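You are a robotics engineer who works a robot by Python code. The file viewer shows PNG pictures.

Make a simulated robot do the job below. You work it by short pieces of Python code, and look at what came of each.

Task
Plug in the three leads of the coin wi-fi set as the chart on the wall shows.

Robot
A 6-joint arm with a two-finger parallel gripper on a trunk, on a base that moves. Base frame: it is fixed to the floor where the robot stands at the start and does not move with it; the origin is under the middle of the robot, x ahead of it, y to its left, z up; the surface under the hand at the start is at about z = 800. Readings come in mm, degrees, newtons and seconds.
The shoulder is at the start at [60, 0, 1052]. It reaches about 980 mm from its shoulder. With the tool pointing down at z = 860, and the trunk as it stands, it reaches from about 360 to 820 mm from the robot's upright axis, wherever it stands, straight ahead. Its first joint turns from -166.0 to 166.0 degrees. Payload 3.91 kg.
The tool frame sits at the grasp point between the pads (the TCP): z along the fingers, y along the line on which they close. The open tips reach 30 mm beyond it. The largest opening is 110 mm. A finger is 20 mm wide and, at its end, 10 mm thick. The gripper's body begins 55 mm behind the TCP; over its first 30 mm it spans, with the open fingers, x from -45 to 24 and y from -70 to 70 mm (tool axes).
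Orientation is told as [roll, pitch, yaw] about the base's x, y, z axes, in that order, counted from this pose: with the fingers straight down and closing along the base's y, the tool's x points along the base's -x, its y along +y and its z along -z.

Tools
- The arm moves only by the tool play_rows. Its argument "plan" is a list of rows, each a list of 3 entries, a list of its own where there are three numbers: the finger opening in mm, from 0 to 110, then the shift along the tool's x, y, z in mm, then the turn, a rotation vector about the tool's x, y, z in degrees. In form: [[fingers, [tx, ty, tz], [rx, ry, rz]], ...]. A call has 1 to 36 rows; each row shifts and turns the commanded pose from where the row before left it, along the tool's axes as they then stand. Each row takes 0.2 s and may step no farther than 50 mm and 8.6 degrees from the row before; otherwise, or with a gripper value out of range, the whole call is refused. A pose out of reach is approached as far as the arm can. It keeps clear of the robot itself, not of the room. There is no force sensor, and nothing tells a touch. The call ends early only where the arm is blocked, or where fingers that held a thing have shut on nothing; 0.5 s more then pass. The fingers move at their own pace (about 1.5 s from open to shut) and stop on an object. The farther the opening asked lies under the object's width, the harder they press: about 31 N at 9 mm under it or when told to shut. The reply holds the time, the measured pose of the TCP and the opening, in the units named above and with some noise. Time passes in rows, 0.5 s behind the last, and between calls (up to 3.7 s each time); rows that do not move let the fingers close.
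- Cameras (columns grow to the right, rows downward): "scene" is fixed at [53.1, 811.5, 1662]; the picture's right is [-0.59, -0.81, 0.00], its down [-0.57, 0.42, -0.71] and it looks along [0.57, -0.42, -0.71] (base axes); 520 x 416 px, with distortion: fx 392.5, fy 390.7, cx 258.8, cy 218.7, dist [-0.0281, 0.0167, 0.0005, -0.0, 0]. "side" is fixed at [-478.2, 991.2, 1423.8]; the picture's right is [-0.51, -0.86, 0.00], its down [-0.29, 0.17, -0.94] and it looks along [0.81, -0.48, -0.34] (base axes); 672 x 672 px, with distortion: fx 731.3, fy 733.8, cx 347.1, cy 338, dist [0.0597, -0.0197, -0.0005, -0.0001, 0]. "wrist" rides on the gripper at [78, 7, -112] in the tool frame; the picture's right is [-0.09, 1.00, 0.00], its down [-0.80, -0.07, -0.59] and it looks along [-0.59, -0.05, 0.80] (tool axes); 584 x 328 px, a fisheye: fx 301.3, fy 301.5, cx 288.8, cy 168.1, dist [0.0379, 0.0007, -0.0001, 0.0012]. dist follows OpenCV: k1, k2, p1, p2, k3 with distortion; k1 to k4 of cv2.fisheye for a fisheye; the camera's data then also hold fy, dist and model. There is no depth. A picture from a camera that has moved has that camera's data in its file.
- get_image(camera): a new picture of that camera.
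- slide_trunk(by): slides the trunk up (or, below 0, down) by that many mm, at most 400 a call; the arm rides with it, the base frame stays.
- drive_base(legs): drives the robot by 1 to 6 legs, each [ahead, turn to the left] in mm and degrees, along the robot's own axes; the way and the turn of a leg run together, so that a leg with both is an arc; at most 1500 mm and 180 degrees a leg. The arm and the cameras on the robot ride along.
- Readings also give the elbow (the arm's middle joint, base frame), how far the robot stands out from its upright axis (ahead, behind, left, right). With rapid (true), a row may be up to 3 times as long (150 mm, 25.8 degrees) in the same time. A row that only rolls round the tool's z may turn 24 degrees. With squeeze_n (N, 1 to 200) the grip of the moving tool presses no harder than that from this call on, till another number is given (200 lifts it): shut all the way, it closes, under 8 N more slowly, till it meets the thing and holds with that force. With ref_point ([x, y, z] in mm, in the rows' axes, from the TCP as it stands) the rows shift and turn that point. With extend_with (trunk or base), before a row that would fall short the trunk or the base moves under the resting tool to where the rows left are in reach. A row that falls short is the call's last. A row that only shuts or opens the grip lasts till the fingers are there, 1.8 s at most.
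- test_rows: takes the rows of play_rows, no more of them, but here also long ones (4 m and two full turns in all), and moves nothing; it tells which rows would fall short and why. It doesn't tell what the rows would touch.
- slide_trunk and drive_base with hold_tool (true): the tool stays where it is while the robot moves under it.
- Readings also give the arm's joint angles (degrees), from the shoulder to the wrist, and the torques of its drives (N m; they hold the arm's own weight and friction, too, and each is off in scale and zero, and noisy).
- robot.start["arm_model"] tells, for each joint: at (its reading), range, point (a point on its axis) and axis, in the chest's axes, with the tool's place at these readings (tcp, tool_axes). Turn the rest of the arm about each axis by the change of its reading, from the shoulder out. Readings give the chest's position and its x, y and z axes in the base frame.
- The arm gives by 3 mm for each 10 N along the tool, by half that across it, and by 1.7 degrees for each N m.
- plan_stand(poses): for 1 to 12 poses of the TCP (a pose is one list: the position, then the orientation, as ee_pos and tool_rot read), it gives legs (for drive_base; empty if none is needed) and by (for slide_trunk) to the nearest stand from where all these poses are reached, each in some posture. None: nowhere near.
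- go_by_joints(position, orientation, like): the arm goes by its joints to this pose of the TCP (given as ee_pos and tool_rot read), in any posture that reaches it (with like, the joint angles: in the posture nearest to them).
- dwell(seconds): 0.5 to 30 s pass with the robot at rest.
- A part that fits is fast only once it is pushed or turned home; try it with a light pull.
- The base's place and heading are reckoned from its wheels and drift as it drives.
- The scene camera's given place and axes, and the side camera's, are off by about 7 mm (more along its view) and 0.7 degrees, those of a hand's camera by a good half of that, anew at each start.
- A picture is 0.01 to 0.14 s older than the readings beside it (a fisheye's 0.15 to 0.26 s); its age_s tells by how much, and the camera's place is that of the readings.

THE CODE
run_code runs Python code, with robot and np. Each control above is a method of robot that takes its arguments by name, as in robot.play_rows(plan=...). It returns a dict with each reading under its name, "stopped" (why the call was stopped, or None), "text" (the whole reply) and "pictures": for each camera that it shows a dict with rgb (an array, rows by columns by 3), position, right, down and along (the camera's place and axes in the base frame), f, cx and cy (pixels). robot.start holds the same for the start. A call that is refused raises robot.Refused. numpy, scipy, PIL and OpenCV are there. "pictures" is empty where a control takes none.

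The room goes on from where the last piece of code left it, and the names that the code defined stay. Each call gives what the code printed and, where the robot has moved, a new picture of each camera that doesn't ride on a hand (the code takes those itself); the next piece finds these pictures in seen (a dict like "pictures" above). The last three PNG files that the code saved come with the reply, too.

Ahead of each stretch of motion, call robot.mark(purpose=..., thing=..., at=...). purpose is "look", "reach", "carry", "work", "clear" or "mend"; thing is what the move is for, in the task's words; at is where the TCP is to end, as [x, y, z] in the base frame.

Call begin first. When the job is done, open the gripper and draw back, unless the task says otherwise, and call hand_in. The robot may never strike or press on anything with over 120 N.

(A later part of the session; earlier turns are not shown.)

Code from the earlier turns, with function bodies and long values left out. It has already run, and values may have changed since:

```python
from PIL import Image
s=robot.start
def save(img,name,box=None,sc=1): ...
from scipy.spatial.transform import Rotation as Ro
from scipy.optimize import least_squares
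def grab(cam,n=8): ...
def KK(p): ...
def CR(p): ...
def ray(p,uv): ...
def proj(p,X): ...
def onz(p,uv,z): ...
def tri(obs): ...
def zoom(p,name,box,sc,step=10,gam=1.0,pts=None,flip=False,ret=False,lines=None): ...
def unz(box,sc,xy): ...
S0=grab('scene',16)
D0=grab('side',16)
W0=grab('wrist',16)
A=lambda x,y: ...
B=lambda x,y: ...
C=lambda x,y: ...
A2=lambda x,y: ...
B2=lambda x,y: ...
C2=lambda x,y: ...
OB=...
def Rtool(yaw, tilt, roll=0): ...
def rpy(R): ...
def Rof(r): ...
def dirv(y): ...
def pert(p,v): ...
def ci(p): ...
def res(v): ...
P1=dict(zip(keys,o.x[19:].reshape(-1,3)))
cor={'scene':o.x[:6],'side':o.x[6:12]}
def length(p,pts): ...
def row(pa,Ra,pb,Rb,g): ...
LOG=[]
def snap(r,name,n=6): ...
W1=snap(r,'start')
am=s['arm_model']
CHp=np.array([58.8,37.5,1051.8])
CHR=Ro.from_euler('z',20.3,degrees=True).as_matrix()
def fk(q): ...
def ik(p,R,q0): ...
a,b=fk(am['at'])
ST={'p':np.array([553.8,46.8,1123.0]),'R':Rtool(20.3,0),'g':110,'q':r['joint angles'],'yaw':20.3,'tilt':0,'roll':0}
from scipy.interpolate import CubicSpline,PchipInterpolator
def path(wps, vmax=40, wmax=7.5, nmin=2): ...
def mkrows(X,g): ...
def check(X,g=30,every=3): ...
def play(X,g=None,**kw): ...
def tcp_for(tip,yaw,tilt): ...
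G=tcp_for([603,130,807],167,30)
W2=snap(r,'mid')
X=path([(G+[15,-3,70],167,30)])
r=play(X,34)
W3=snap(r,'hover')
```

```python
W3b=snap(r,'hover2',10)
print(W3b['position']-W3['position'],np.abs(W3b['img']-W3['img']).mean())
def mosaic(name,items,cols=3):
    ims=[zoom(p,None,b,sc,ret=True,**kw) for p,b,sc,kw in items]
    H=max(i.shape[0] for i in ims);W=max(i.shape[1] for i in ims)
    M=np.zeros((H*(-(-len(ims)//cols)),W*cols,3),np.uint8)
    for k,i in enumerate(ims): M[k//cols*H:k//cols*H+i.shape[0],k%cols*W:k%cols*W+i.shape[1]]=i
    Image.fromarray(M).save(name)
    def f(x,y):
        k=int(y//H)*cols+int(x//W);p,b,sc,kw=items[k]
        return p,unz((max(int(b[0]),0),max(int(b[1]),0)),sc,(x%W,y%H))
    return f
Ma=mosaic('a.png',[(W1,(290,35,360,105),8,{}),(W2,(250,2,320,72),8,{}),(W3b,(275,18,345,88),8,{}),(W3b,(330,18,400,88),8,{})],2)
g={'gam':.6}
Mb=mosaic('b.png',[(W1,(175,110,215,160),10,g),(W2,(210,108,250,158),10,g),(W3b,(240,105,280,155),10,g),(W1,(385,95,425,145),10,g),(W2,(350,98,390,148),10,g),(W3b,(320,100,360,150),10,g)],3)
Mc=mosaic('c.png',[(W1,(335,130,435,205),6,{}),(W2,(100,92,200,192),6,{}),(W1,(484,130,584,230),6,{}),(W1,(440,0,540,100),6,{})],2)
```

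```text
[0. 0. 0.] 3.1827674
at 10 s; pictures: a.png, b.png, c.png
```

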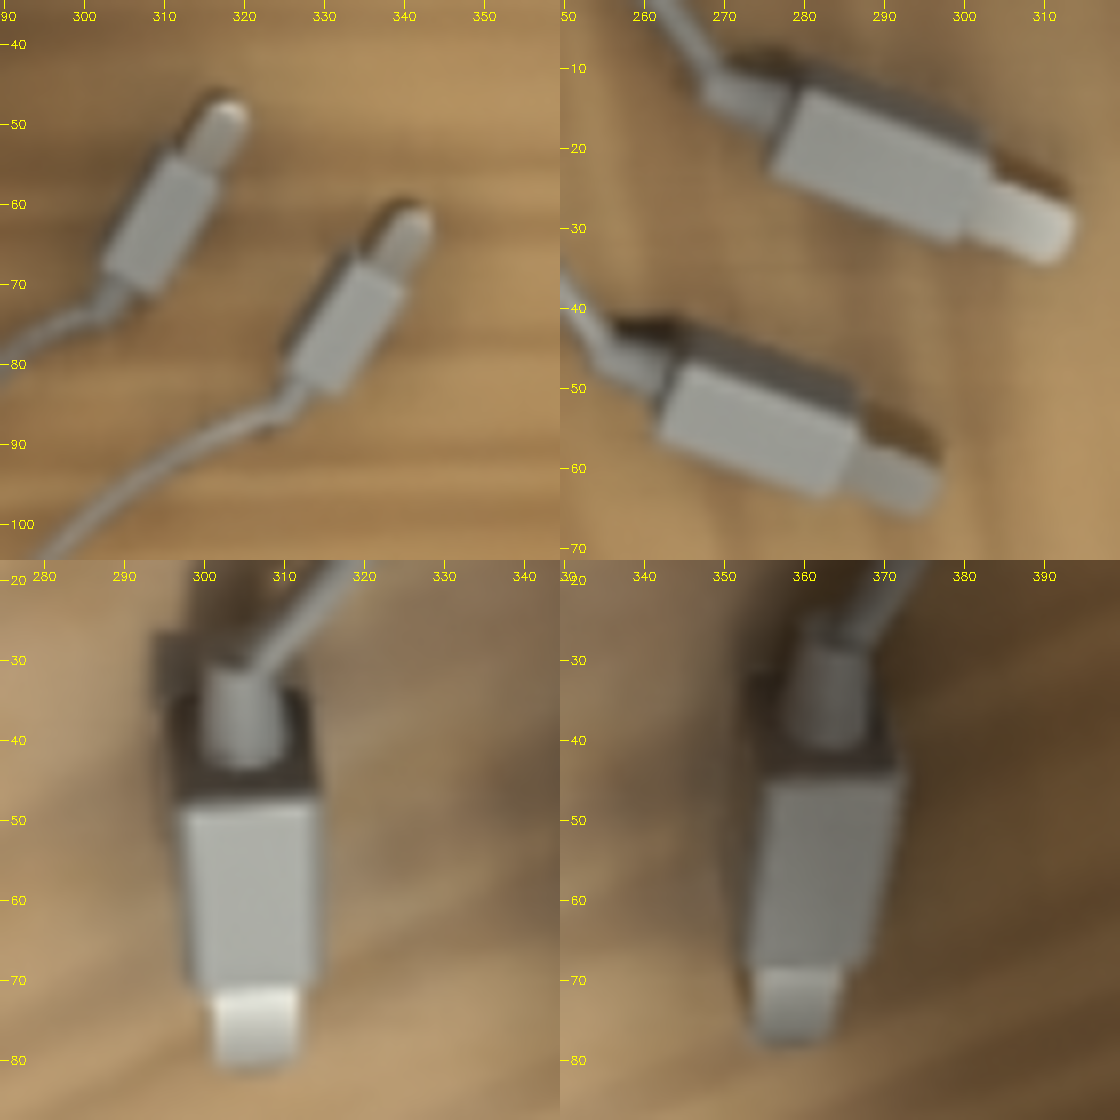

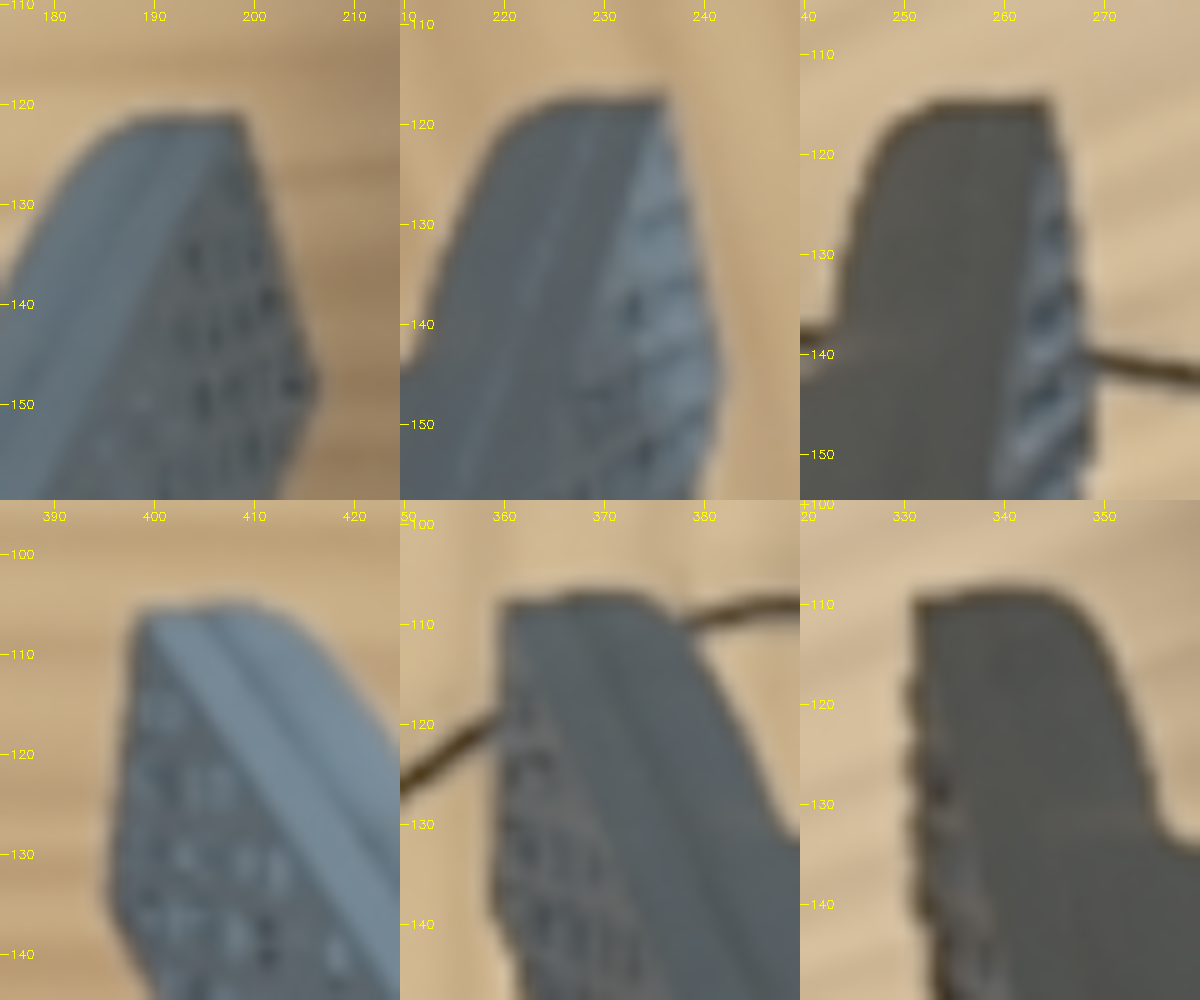

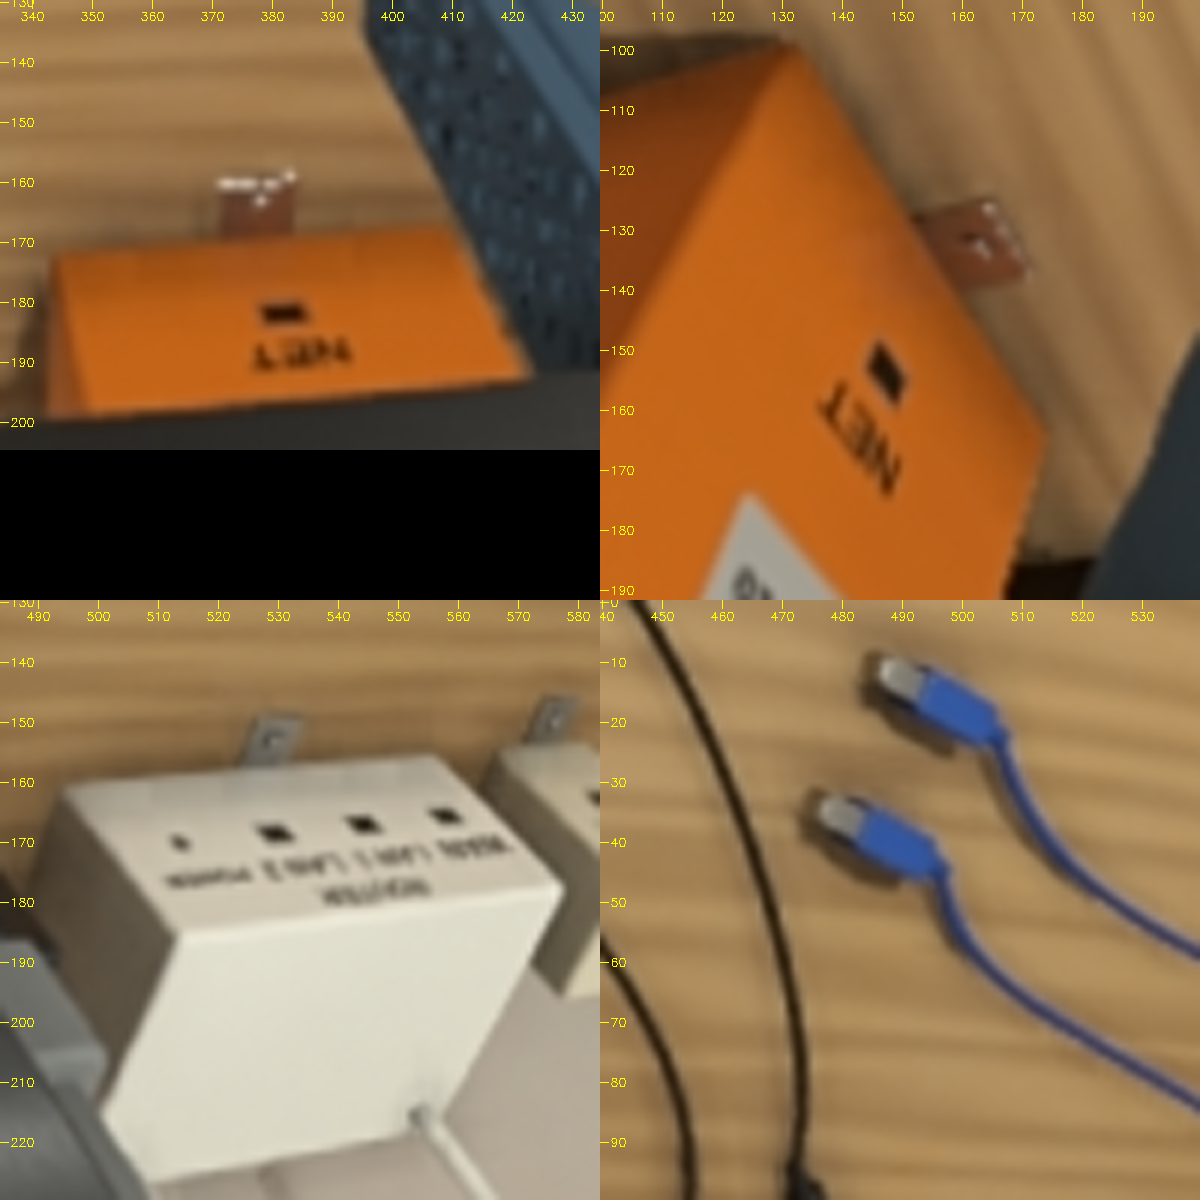

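```python
Tn=np.array([77.6,6.7,-110.4])
Rn=Ro.from_matrix([Rof(W['r']['tool_rot']).T@CR(W) for W in [W1,W2,W3]]+[Rof(s['tool_rot']).T@CR(W0)]).mean().as_matrix()
W0['r']=s;W0['name']='W0'
def tool0(W):
    r=W['r'];Rs=[Rof(r['tool_rot']),CR(W)@Rn.T];ps=[np.array(r['ee_pos'])]
    if W is not W0:
        a,b=fk(r['joint angles']);Rs.append(b);ps.append(a)
    R=Ro.from_matrix(Rs).mean().as_matrix()
    ps.append(W['position']-R@Tn)
    return np.mean(ps,0),R
def add(k,*o): OB.setdefault(k,[]).extend(o)
for k in ['k1t','k2t','g1t','g2t','b1t','b2t']: OB.pop(k,None)
# top-face corners: r=rear f=front, l/r as seen along the nose
add('g1rr',Ma(335,399),Ma(656,437),Ma(181,808))
add('g1rl',Ma(285,367),Ma(685,360),Ma(323,799))
add('g1fr',Ma(409,287),Ma(834,502),Ma(191,992))
add('g1fl',Ma(358,254),Ma(864,425),Ma(322,982))
add('g2rr',Ma(152,299),Ma(769,175),Ma(766,782))
add('g2rl',Ma(100,268),Ma(806,89),Ma(905,774))
add('g2fr',Ma(221,183),Ma(958,248),Ma(745,971))
add('g2fl',Ma(169,151),Ma(994,165),Ma(868,966))
add('NET',Mc(284,313),Mc(886,373))
add('c_br',Mc(57,257),Mc(793,42));add('c_bl',Mc(1050,437))
add('POWER',Mc(180,843));add('LAN2',Mc(275,833));add('LAN1',Mc(364,824));add('WAN',Mc(446,816))
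add('r_br',Mc(62,787));add('r_bl',Mc(437,753));add('r_tr',Mc(180,935));add('r_tl',Mc(563,888))
U=lambda W,x,y:(W,unz((0,0),2,(x,y)))
add('k1',U(W1,915,231),U(W2,513,377),U(W3b,173,250));add('k2',U(W1,952,209),U(W2,548,397),U(W3b,191,286))
add('b1',Mc(893,846),U(W2,687,385),U(W3b,350,342));add('b2',Mc(955,708),U(W3b,385,361))
add('c_tr',U(W2,108,534))
SG={'k1':.8,'k2':.8,'b1':.9,'b2':.9,'g1':.8,'g2':.8,'c_trb':3,'c_scr':1,'s_scr':1}
for k in ['c_tr','c_br','c_bl','c_tl','r_br','r_bl','r_tr','r_tl']:SG[k]=.7
FG=[(1,-1,109.8,Mb(245,113)[1]),(-1,-1,109.8,Mb(322,385)[1]),(1,1,109.8,Mb(134,607)[1]),(-1,1,109.8,Mb(103,903)[1]),
(1,-1,66,Mb(667,92)[1]),(-1,-1,66,Mb(724,380)[1]),(1,1,66,Mb(497,599)[1]),(-1,1,66,Mb(489,905)[1]),
(1,-1,34,Mb(1050,96)[1]),(1,1,34,Mb(911,595)[1])]
EXTRA=[lambda X,zt:[(X[k][2]-zt)/1. for k in ['r_bl','r_br','c_bl','c_br']]+[(zt-800)/3],
 lambda X,zt:np.concatenate([(X[a]-X[b])[:2]/1.5 for a,b in [('r_tl','r_bl'),('r_tr','r_br'),('c_tl','c_bl'),('c_tr','c_br')]]),
 lambda X,zt:[(X[a]-X['WAN'])[2]/.2 for a in ['LAN1','LAN2','POWER']]]
def wcam(W,p,R,he=None):
    he=HE if he is None else he
    q={k:W[k] for k in ['f','fy','cx','cy','dist','model','img']}
    q['position']=p+R@(Tn+he[:3]);M=R@Ro.from_rotvec(np.radians(he[3:6])).as_matrix()@Rn
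    q['right'],q['down'],q['along']=M.T;q['tp']=p;q['tR']=R;q['M']=M
    q['f']=W['f']*(1+he[6]/100);q['fy']=W['fy']*(1+he[6]/100)
    return q
_CR=CR
def CR(p): return p['M'] if 'M' in p else _CR(p)
PT=dict(P1);HE=np.zeros(7)
def BA(verbose=True):
    global HE,PT,CAM,ZT,FP,cor
    keys=[k for k in OB if len(OB[k])>1]
    views=[]
    for k in keys:
        for p,uv in OB[k]:
            if not any(p is v for v in views): views.append(p)
    wv=[v for v in views if v['model']=='fisheye'];T0=[tool0(v) for v in wv]
    per={id(v):([],[],[]) for v in views}
    for j,k in enumerate(keys):
        for p,uv in OB[k]: per[id(p)][0].append(j);per[id(p)][1].append(uv);per[id(p)][2].append(SG.get(k,.35))
    n0=23;n1=n0+6*len(wv)
    def cams(v):
        c={id(S0):pert(S0,v[7:13]),id(D0):pert(D0,v[13:19])}
        for i,W in enumerate(wv):
            d=v[n0+6*i:n0+6*i+6];c[id(W)]=wcam(W,T0[i][0]+d[:3],Ro.from_rotvec(np.radians(d[3:])).as_matrix()@T0[i][1],v[:7])
        return c
    def res(v):
        c=cams(v);X=v[n1:].reshape(-1,3);r=[]
        for W in views:
            j,uv,sg=per[id(W)];r.append(((proj(c[id(W)],X[j])-uv)/np.array(sg)[:,None]).ravel())
        ct=wcam(W0,np.zeros(3),np.eye(3),v[:7]);w,zf,dy=v[20:23]
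        r.append(((proj(ct,[(a*w,b*(g/2+dy),zf) for a,b,g,uv in FG])-[f[3] for f in FG])/np.array([[.3,.3 if f[0]>0 else .8] for f in FG])).ravel())
        r+=[v[:3]/4,v[3:6]/.4,[v[6]/.3],v[7:10]/7,v[10:13]/.6,v[13:16]/7,v[16:19]/.6,[(w-10)/1,(zf-30)/.7,dy/.5]]
        for i,W in enumerate(wv):
            r.append(v[n0+6*i:n0+6*i+6]/(np.array([4,4,.6,.12,.12,.6]) if W is W0 else np.array([.6,.6,.6,.12,.12,.12])*W.get('loose',1)))
        Xd=dict(zip(keys,X))
        for f in EXTRA:r.append(f(Xd,v[19]))
        return np.concatenate(r)
    v0=np.r_[HE,cor['scene'],cor['side'],800,10,30,0,np.zeros(6*len(wv)),np.concatenate([PT[k] if k in PT else tri(OB[k])[0] for k in keys])]
    o=least_squares(res,v0,max_nfev=6);o=least_squares(res,o.x,loss='soft_l1',f_scale=1.5,max_nfev=20)
    v=o.x;HE=v[:7];CAM=cams(v);PT.update(zip(keys,v[n1:].reshape(-1,3)));ZT=v[19];FP=v[20:23];cor={'scene':v[7:13],'side':v[13:19]}
    sd=np.sqrt(np.diag(np.linalg.inv(o.jac.T@o.jac)))
    print('HE',HE,'sd',sd[:7],'\nZT',ZT,sd[19],'finger',FP,'rms',np.std(o.fun))
    if verbose:
        for i,W in enumerate(wv):
            j,uv,sg=per[id(W)];e=np.linalg.norm(proj(CAM[id(W)],v[n1:].reshape(-1,3)[j])-uv,axis=1)
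            print(W['name'],v[n0+6*i:n0+6*i+6].round(2),'err',e.mean().round(2),[(keys[a],round(float(b),1)) for a,b in zip(j,e) if b>1.0])
W2['loose']=2
BA()
for k in PT:
    if k in OB: print(k,PT[k].round(1))
```

```text
HE [ 4.356 -3.728 -7.049  0.478 -0.414  0.178 -0.067] sd [0.604 0.44  0.981 0.125 0.163 0.113 0.255] 
ZT 802.3097834003404 1.6847957980840826 finger [ 9.527 30.036  0.956] rms 0.46111256986212756
start [-0.15  0.66 -0.2   0.02  0.03  0.1 ] err 0.31 []
W0 [ 0.65 -3.14  0.13  0.02 -0.03  0.11] err 0.35 [('c_trb', 1.1)]
mid [-0.32 -0.7  -0.18 -0.04 -0.1   0.19] err 0.32 []
hover2 [ 0.21 -0.34  0.03  0.    0.04 -0.12] err 0.31 []
LINE [571.8 742.8 841. ]
WAN [605.3 654.6 840.4]
LAN1 [620.8 613.5 840.4]
LAN2 [636.3 572.3 840.4]
POWER [651.8 530.9 840.3]
NET [752.2 264.5 839.6]
12V [704.4 392.1 839.3]
5V [686.5 436.9 840.5]
r_tl [596.8 680.8 883.6]
r_tr [662.7 505.4 883.1]
r_bl [596.6 681.1 802.7]
r_br [662.6 505.6 802.4]
c_tl [ 730.5  324.8 1027. ]
c_tr [ 775.4  205.6 1028.2]
c_bl [730.8 324.7 802.1]
c_br [776.2 205.4 802.3]
c_trb [ 881.7  265.4 1036.8]
c_scr [738.8 259.7 803.5]
s_scr [684.  409.6 803.7]
slot [752.  264.9 948.2]
g1 [605.7 122.4 808.7]
g2 [596.1  82.9 808. ]
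k1 [601.5 357.8 805.9]
k2 [569.5 381.2 806.2]
b1 [462.2 340.6 808.9]
b2 [421.9 339.6 808.4]
g1rr [616.8 123.4 814.5]
g1rl [614.  111.8 814.6]
g1fr [592.3 129.7 813.4]
g1fl [589.8 117.9 813.4]
g2rr [607.5  85.  814.4]
g2rl [604.7  73.3 814. ]
g2fr [583.2  90.4 814.3]
g2fl [580.6  79.  814.3]
at 10 s; pictures: none, as the robot has not moved
```

```python
G=tcp_for([603.2,120.7,808],165.8,30)
r=play(path([(G+[3,-.8,16],165.8,30)],vmax=25),34)
```

```text
t 11.8 stopped None rows 5 open 33.9 cmd [620.74 116.22 849.98 165.8   30.     0.  ] 
 meas-cmd [-0.54  0.28 -0.88] [-0.23  0.16  0.25] fk-cmd [-0.65 -0.07 -0.57] 
 q [17.1, 50.3, 0.0, 88.1, 8.8, 70.8, -167.9] tq [0.93, -25.33, -0.3, -4.61, 0.19, 0.65, -0.06]
at 12 s; pictures: scene, side
```

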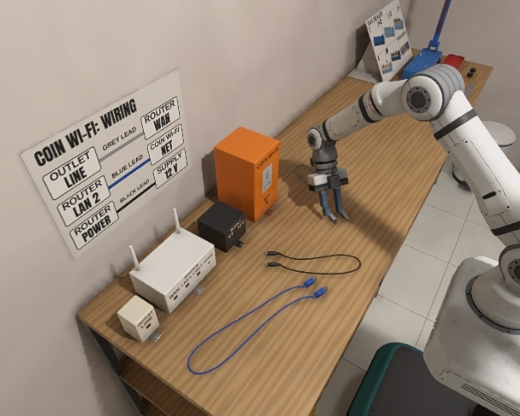

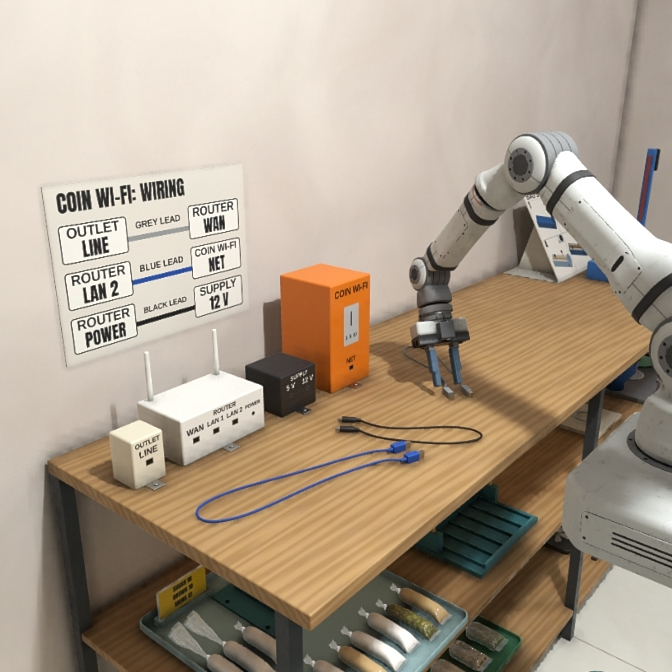

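```python
W4=snap(r,'g1near',8)
c=wcam(W4,*tool0(W4))
kk=[a+b for a in ['g1','g2'] for b in ['rr','rl','fr','fl']]
pp=proj(c,[PT[k] for k in kk]);print(pp)
Ma=mosaic('a.png',[(W4,(245,55,405,155),8,{'gam':.8})],1)
zoom(W4,'b.png',(0,0,584,328),2,step=50,pts=pp)
```

```text
[[286.499 104.692]
 [308.239 102.922]
 [289.699 126.561]
 [309.133 124.786]
 [358.473  99.232]
 [379.626  97.446]
 [354.744 122.633]
 [373.087 121.311]]
at 12 s; pictures: a.png, b.png
```

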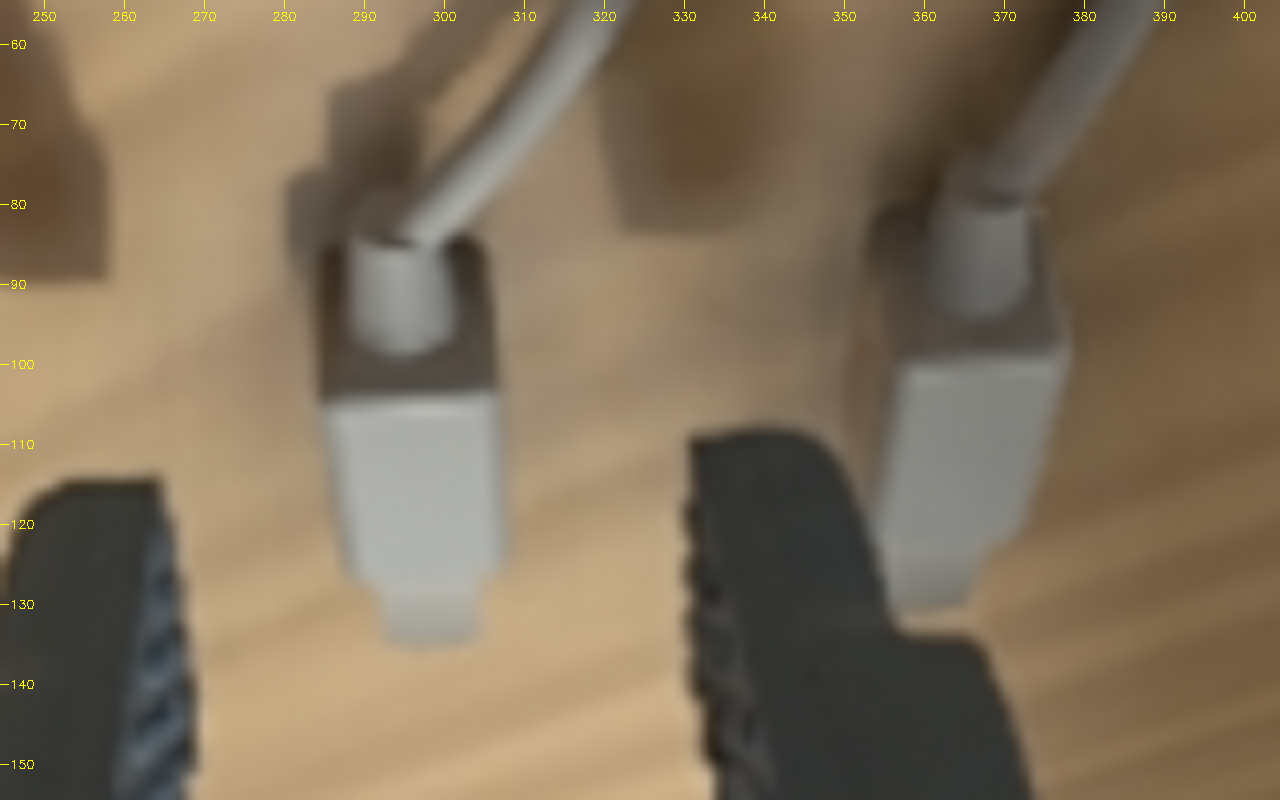

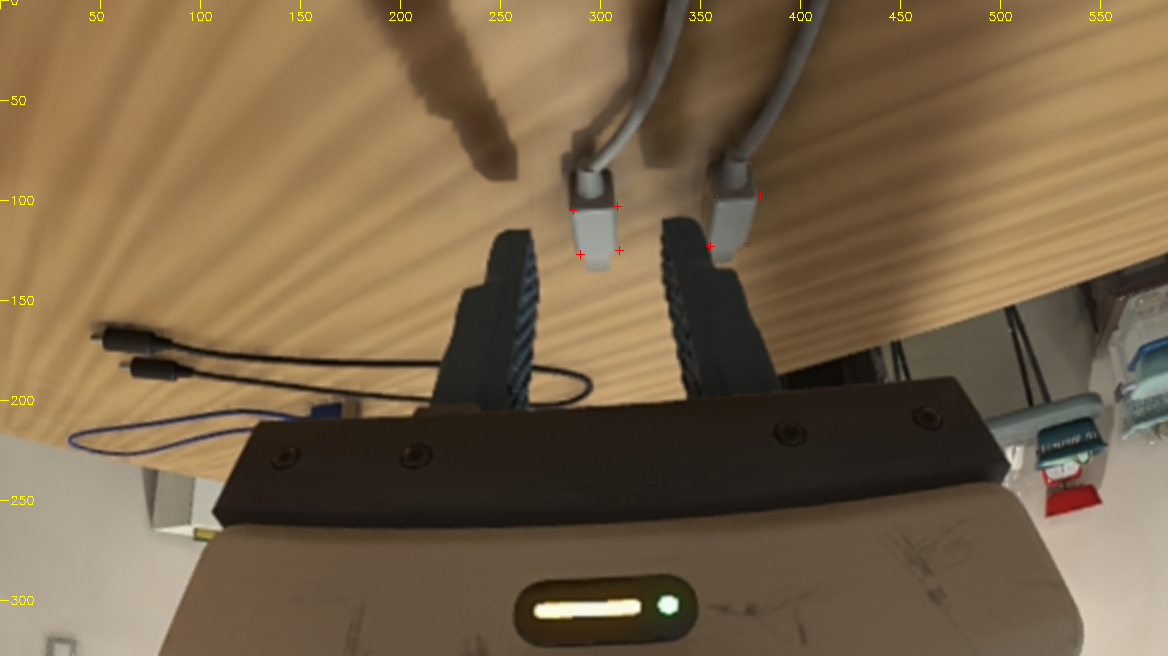

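```python
add('g1rr',Ma(319,402));add('g1rl',Ma(500,390));add('g1fr',Ma(345,580));add('g1fl',Ma(504,570))
add('g2rr',Ma(897,365));add('g2rl',Ma(1070,351));add('g2fl',Ma(1024,535))
add('g1bl',Ma(486,235));add('g1br',Ma(315,247))
add('g1bl',(W3b,unz((275,18),8,(308,690-560))));add('g1br',(W3b,unz((275,18),8,(166,700-560))))
add('k1',U(W4,127,339));add('k2',U(W4,152,369))
EXTRA.append(lambda X,zt:np.r_[(X['g1bl']-X['g1rl'])[:2]/.4,(X['g1br']-X['g1rr'])[:2]/.4,(X['g1bl'][2]-zt-.5)/.5,(X['g1br'][2]-zt-.5)/.5])
BA()
for k in kk+['g1bl','g1br']: print(k,PT[k].round(1))
c=CAM[id(W4)];print(c['tp']-ST['p'],rpy(c['tR']),rpy(ST['R']))
```

```text
HE [ 4.264 -3.708 -6.909  0.476 -0.403  0.193 -0.025] sd [0.588 0.432 0.956 0.122 0.151 0.111 0.248] 
ZT 800.8021251446207 0.9952912447945168 finger [ 9.507 30.074  0.909] rms 0.4913452354208937
start [-0.03  0.98 -0.15  0.02  0.01  0.15] err 0.34 []
W0 [ 0.75 -2.71  0.15  0.03 -0.03  0.15] err 0.36 [('c_trb', 1.1)]
mid [-0.08 -0.3  -0.18 -0.04 -0.08  0.15] err 0.33 [('b1', 1.1)]
hover2 [ 0.26 -0.11  0.13 -0.03  0.04 -0.23] err 0.34 []
g1near [-0.23 -0.51 -0.14  0.   -0.01  0.02] err 0.26 []
g1rr [617.  123.8 814.6]
g1rl [614.2 112.  814.8]
g1fr [592.5 130.1 813.6]
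g1fl [590.1 118.2 814. ]
g2rr [607.6  85.4 814.9]
g2rl [604.9  73.6 814.6]
g2fr [583.4  90.7 814.6]
g2fl [580.8  79.2 814.5]
g1bl [614.2 112.  801.3]
g1br [617.  123.8 801.1]
[-0.467 -0.005 -0.889] [  0.241 -30.039 165.951] [  0.  -30.  165.8]
at 12 s; pictures: none, as the robot has not moved
```

```python
def here(): return np.r_[ST['p'],ST['yaw'],ST['tilt'],ST['roll']]
G=tcp_for([603.6,121.0,807.8],165.7,30)
X=path([(G,165.7,30)],vmax=12)
r=play(np.vstack([X,X[-1]]),[26]*len(X)+[0])
```

```text
t 13.5 stopped None rows 5 open 11.9 cmd [618.14 117.3  833.78 165.7   30.     0.  ] 
 meas-cmd [-0.24  0.6   0.22] [-0.2   0.26 -0.15] fk-cmd [-0.84 -0.62  0.65] 
 q [17.1, 51.5, 0.0, 88.6, 9.1, 69.1, -167.8] tq [1.09, -25.24, -0.35, -4.63, 0.15, 0.56, -0.1]
at 14 s; pictures: scene, side
```

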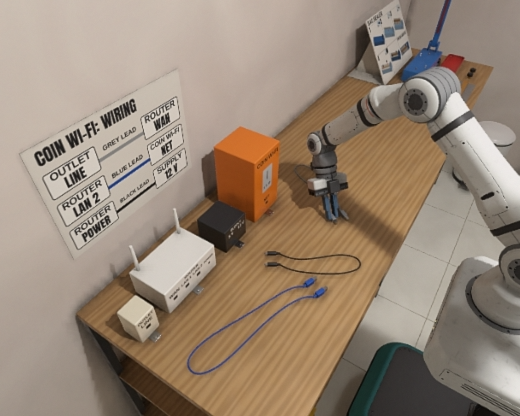

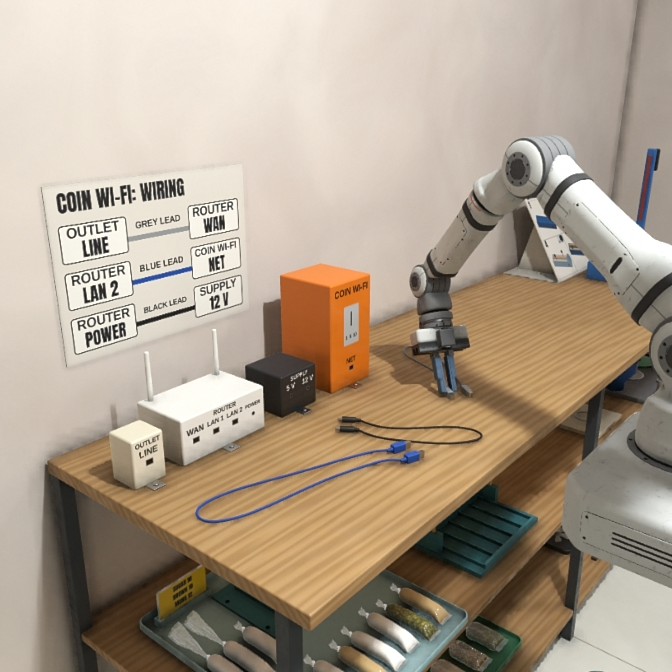

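```python
W5=snap(r,'g1grip',8)
Ma=mosaic('a.png',[(W5,(245,80,355,190),9,{'gam':.7})],1)
zoom(W5,'b.png',(0,0,584,328),2,step=50)
```

```text
at 14 s; pictures: a.png, b.png
```

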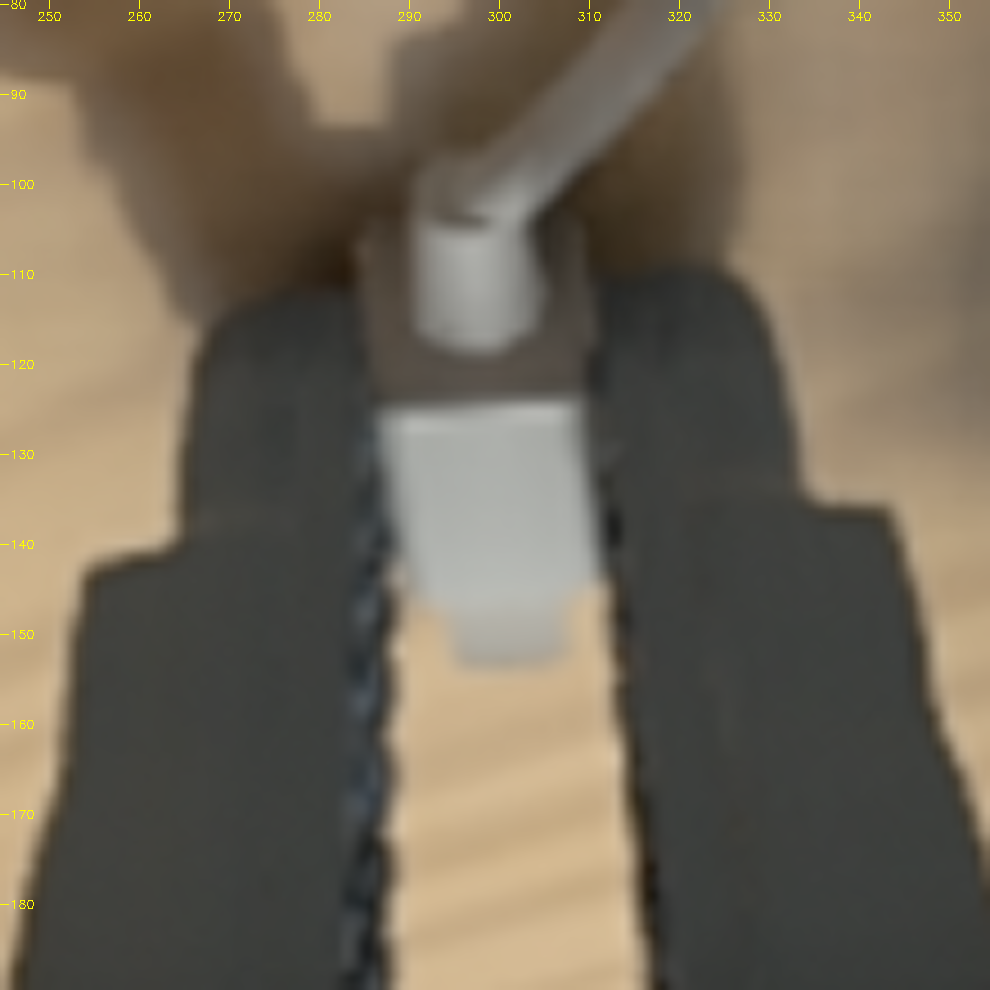

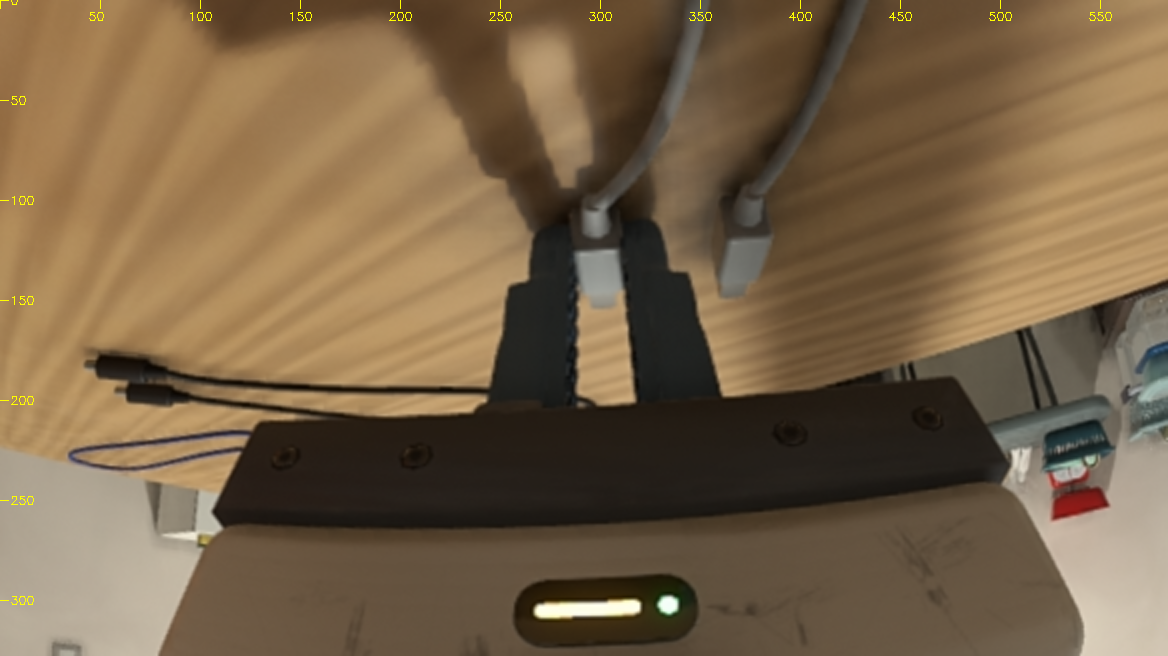

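```python
add('g1n',(W1,unz((290,35),8,(421,211))),(W2,unz((250,2),8,(934-560,500))),(W3b,unz((275,18),8,(257,1069-560))),(W4,unz((245,55),8,(432,648))))
Xn,e=tri([(CAM[id(p)],uv) for p,uv in OB['g1n']]);print('nose',Xn,e)
YB=20.6
T=lambda x,y,z,yaw:(tcp_for([x,y,z],yaw,30),yaw,30)
pre=PT['LINE']-dirv(YB)*65+[0,0,12]
robot.mark(purpose='carry',thing='grey lead, first plug, to OUTLET LINE',at=[float(x) for x in tcp_for(PT['LINE']-dirv(YB)*30,YB,30).round()])
X=path([T(604,128,855,162),T(590,290,905,95),T(548,545,890,25)]);check(X,0)
r=play(X,0)
```

```text
nose [578.823 127.441 813.071] [array([0.2, 0.5]), array([ 0.6, -0.5]), array([-0.2,  0.1]), array([ 0.1, -0.1])]
0 [618.2 117.5 841.7 165.6  30.    0. ] [  17.   51.    0.   89.    9.   70. -168.] 0.0
3 [614.9 146.7 902.5 150.1  30.    0. ] [  17.   43.    0.   92.   17.   71. -156.] 0.0
6 [606.4 194.6 920.3 127.8  30.    0. ] [  15.   38.    0.   99.   28.   63. -140.] 0.0
9 [596.6 247.4 929.6 105.4  30.    0. ] [  10.   33.    0.  107.   40.   51. -124.] 0.0
12 [584.2 310.9 930.9  83.1  30.    0. ] [   2.   29.    0.  114.   52.   35. -108.] 0.0
15 [567.6 389.3 929.2  60.7  30.    0. ] [-11.  28.   0. 116.  59.  17. -84.] 0.0
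18 [547.6 479.8 923.   38.4  30.    0. ] [-25.  32.   0. 110. -24.   9.  30.] 0.0
21 [534.4 538.7 916.   25.   30.    0. ] [-33.  37.   0. 101. -45.  20.  68.] 0.0
every row is in reach
t 18.9 stopped None rows 22 open 11.9 cmd [534.41 538.66 915.98  25.    30.     0.  ] 
 meas-cmd [ 0.39 -2.86 -1.28] [-0.12  0.05  0.15] fk-cmd [-0.57 -2.24 -1.91] 
 q [-32.8, 37.4, 0.0, 101.7, -44.7, 19.4, 67.6] tq [1.25, -22.88, -0.32, -5.32, 0.04, -0.3, -0.12]
at 19 s; pictures: scene, side
```

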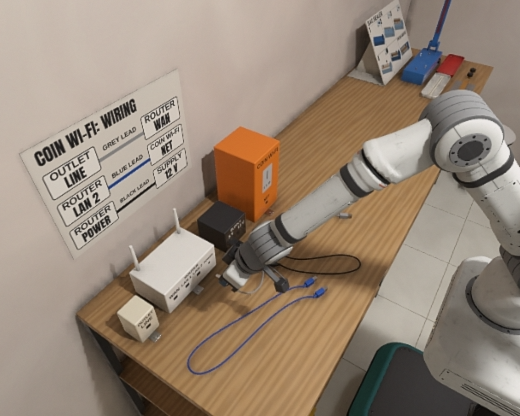

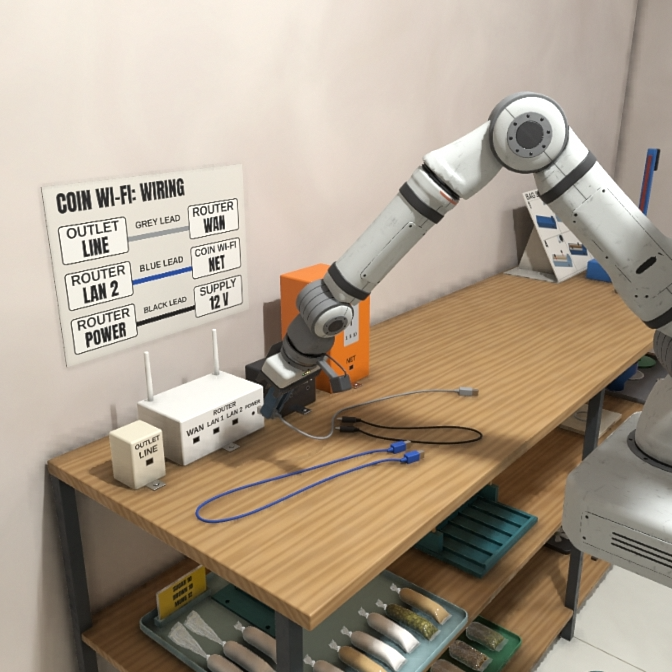

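```python
W6=snap(r,'pass',8)
c=wcam(W6,*tool0(W6))
SK=['LINE','WAN','LAN1','LAN2','POWER','r_tl','r_tr','r_bl','r_br','12V','5V']
zoom(W6,'b.png',(0,0,584,328),2,step=50,pts=proj(c,[PT[k] for k in SK]))
```

```text
at 19 s; pictures: b.png
```

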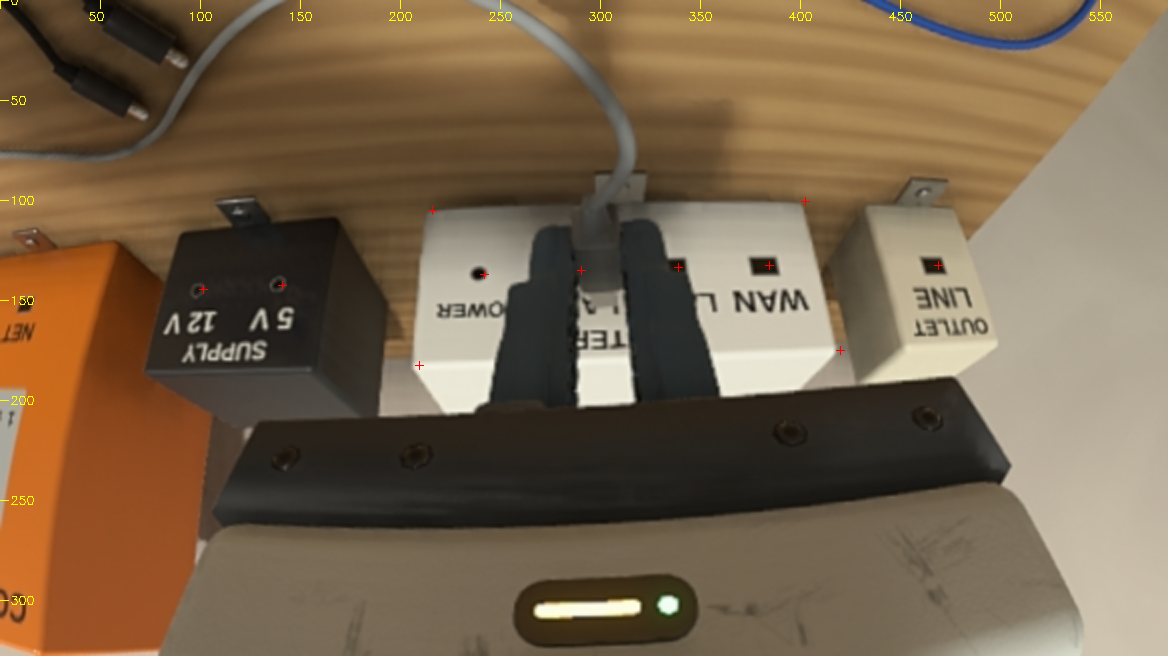

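```python
def around(W,uv,h=15): 
    u,v=int(round(uv[0])),int(round(uv[1]));u=min(max(u,h),584-h);v=min(max(v,h),328-h);return (u-h,v-h,u+h,v+h)
ks=['LINE','WAN','POWER','12V','5V','NET','r_tl','r_tr','r_bl','r_br','c_bl','s_scr']
Ma=mosaic('a.png',[(W6,around(W6,proj(c,PT[k])),10,{'gam':.7}) for k in ks],4)
Mb=mosaic('b.png',[(W5,(270,90,330,165),10,{'gam':.7}),(W6,(270,90,330,165),10,{'gam':.7})],2)
Mc=mosaic('c.png',[(W6,(405,80,505,195),6,{}),(W6,(10,0,110,70),6,{'gam':.7})],2)
```

```text
at 19 s; pictures: a.png, b.png, c.png
```

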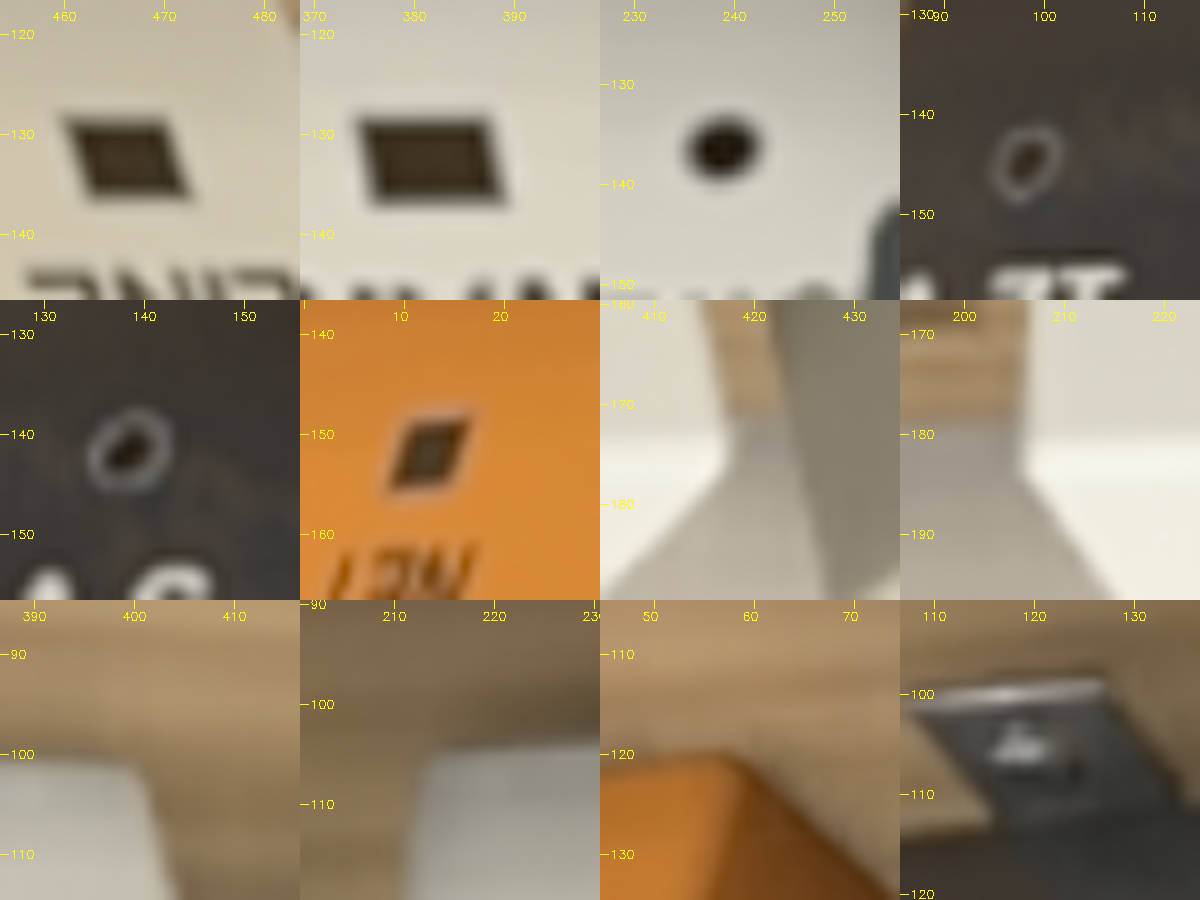

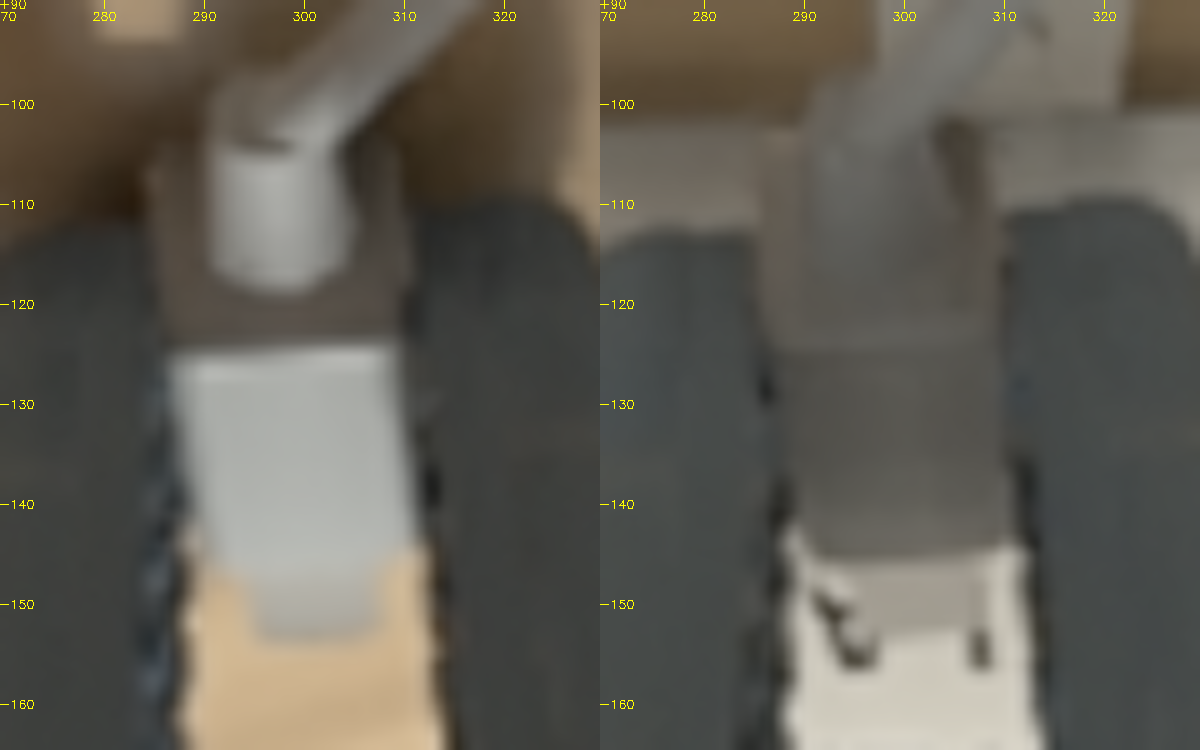

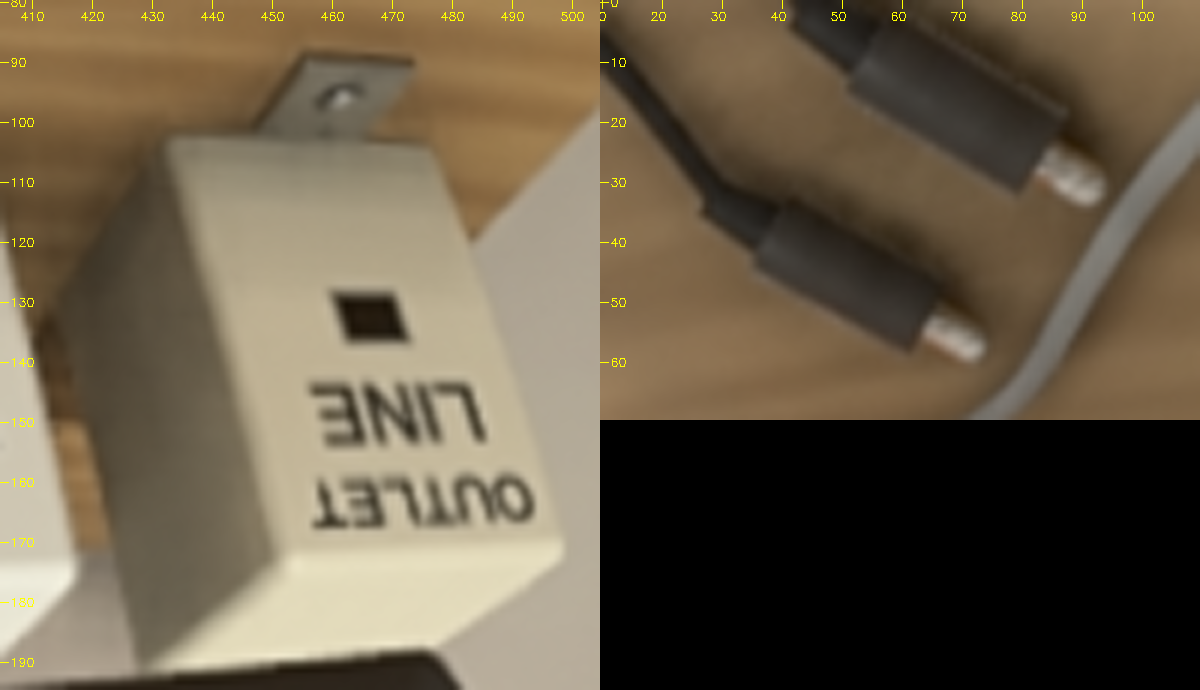

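```python
add('LINE',Ma(128,158));add('WAN',Ma(432,160));add('POWER',Ma(723,148));add('12V',Ma(1026,162));add('5V',Ma(129,451));add('NET',Ma(431,454))
add('r_tl',Ma(733,450));add('r_tr',Ma(1020,462));add('r_bl',Ma(140,763));add('r_br',Ma(419,756));add('c_bl',Ma(740,753))
W6['loose']=2
BA()
def onface(c,uv,X0,yaw=20.6):
    d=ray(c,uv);n=dirv(yaw);X=c['position']+d*((X0-c['position'])@n/(d@n));return X
def loc(X,X0,yaw=20.6): return np.array([(X-X0)@dirv(yaw),(X-X0)@dirv(yaw+90),(X-X0)[2]])
c=CAM[id(W6)]
for k,cs in [('LINE',[(60,117),(167,117),(195,201),(88,200)]),('WAN',[(355,117),(489,117),(510,205),(374,205)]),('NET',[(408,419),(473,414),(456,488),(387,493)]),('POWER',[(686,150),(760,146),(725,115),(721,181)])]:
    print(k,PT[k],[loc(onface(c,Ma(*x)[1],PT[k]),PT[k])[1:].round(1) for x in cs])
Mb=mosaic('b.png',[(W3b,(160,155,215,195),10,{'gam':.7}),(W2,(328,170,383,210),10,{'gam':.7}),(W1,(465,2,520,57),10,{'gam':.7}),(W0,(430,80,485,125),10,{'gam':.7})],2)
D6=grab('side',12);S6=grab('scene',12)
Mc=mosaic('c.png',[(D6,(440,375,490,405),12,{}),(D6,(380,435,430,470),12,{}),(D0,(435,378,485,408),12,{}),(D6,(250,395,300,430),12,{})],2)
```

```text
HE [ 4.201 -3.668 -6.805  0.489 -0.384  0.19   0.047] sd [0.576 0.356 0.912 0.104 0.147 0.097 0.225] 
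ZT 800.9971341542735 0.9086453697268987 finger [ 9.494 30.152  0.868] rms 0.4988943623808582
pass [-0.02  1.12 -0.13 -0.04  0.01  0.09] err 0.15 []
start [ 0.04  1.1  -0.25  0.01  0.01  0.12] err 0.37 []
W0 [ 0.89 -2.37  0.16  0.03 -0.04  0.14] err 0.38 [('c_trb', 1.1)]
mid [-0.13 -0.44 -0.18 -0.06 -0.08  0.16] err 0.35 [('b1', 1.0)]
hover2 [ 0.24 -0.25  0.18 -0.04  0.05 -0.22] err 0.33 []
g1near [-0.3  -0.66 -0.06  0.01 -0.01  0.03] err 0.24 []
LINE [572.94  742.331 839.574] [array([-7. , -4.8]), array([ 6.7, -4.9]), array([6.8, 5. ]), array([-6.7,  4.9])]
WAN [605.943 654.356 839.492] [array([-6.8, -4.7]), array([ 6.6, -4.6]), array([6.8, 5. ]), array([-6.5,  4.7])]
NET [752.405 264.742 839.024] [array([-7.2, -5.2]), array([ 6., -5.]), array([7.3, 4.8]), array([-6.6,  4.7])]
POWER [652.266 530.629 839.469] [array([-3.4, -0.1]), array([ 3.4, -0.1]), array([ 0. , -3.6]), array([-0.1,  3.3])]
at 19 s; pictures: b.png, c.png
```

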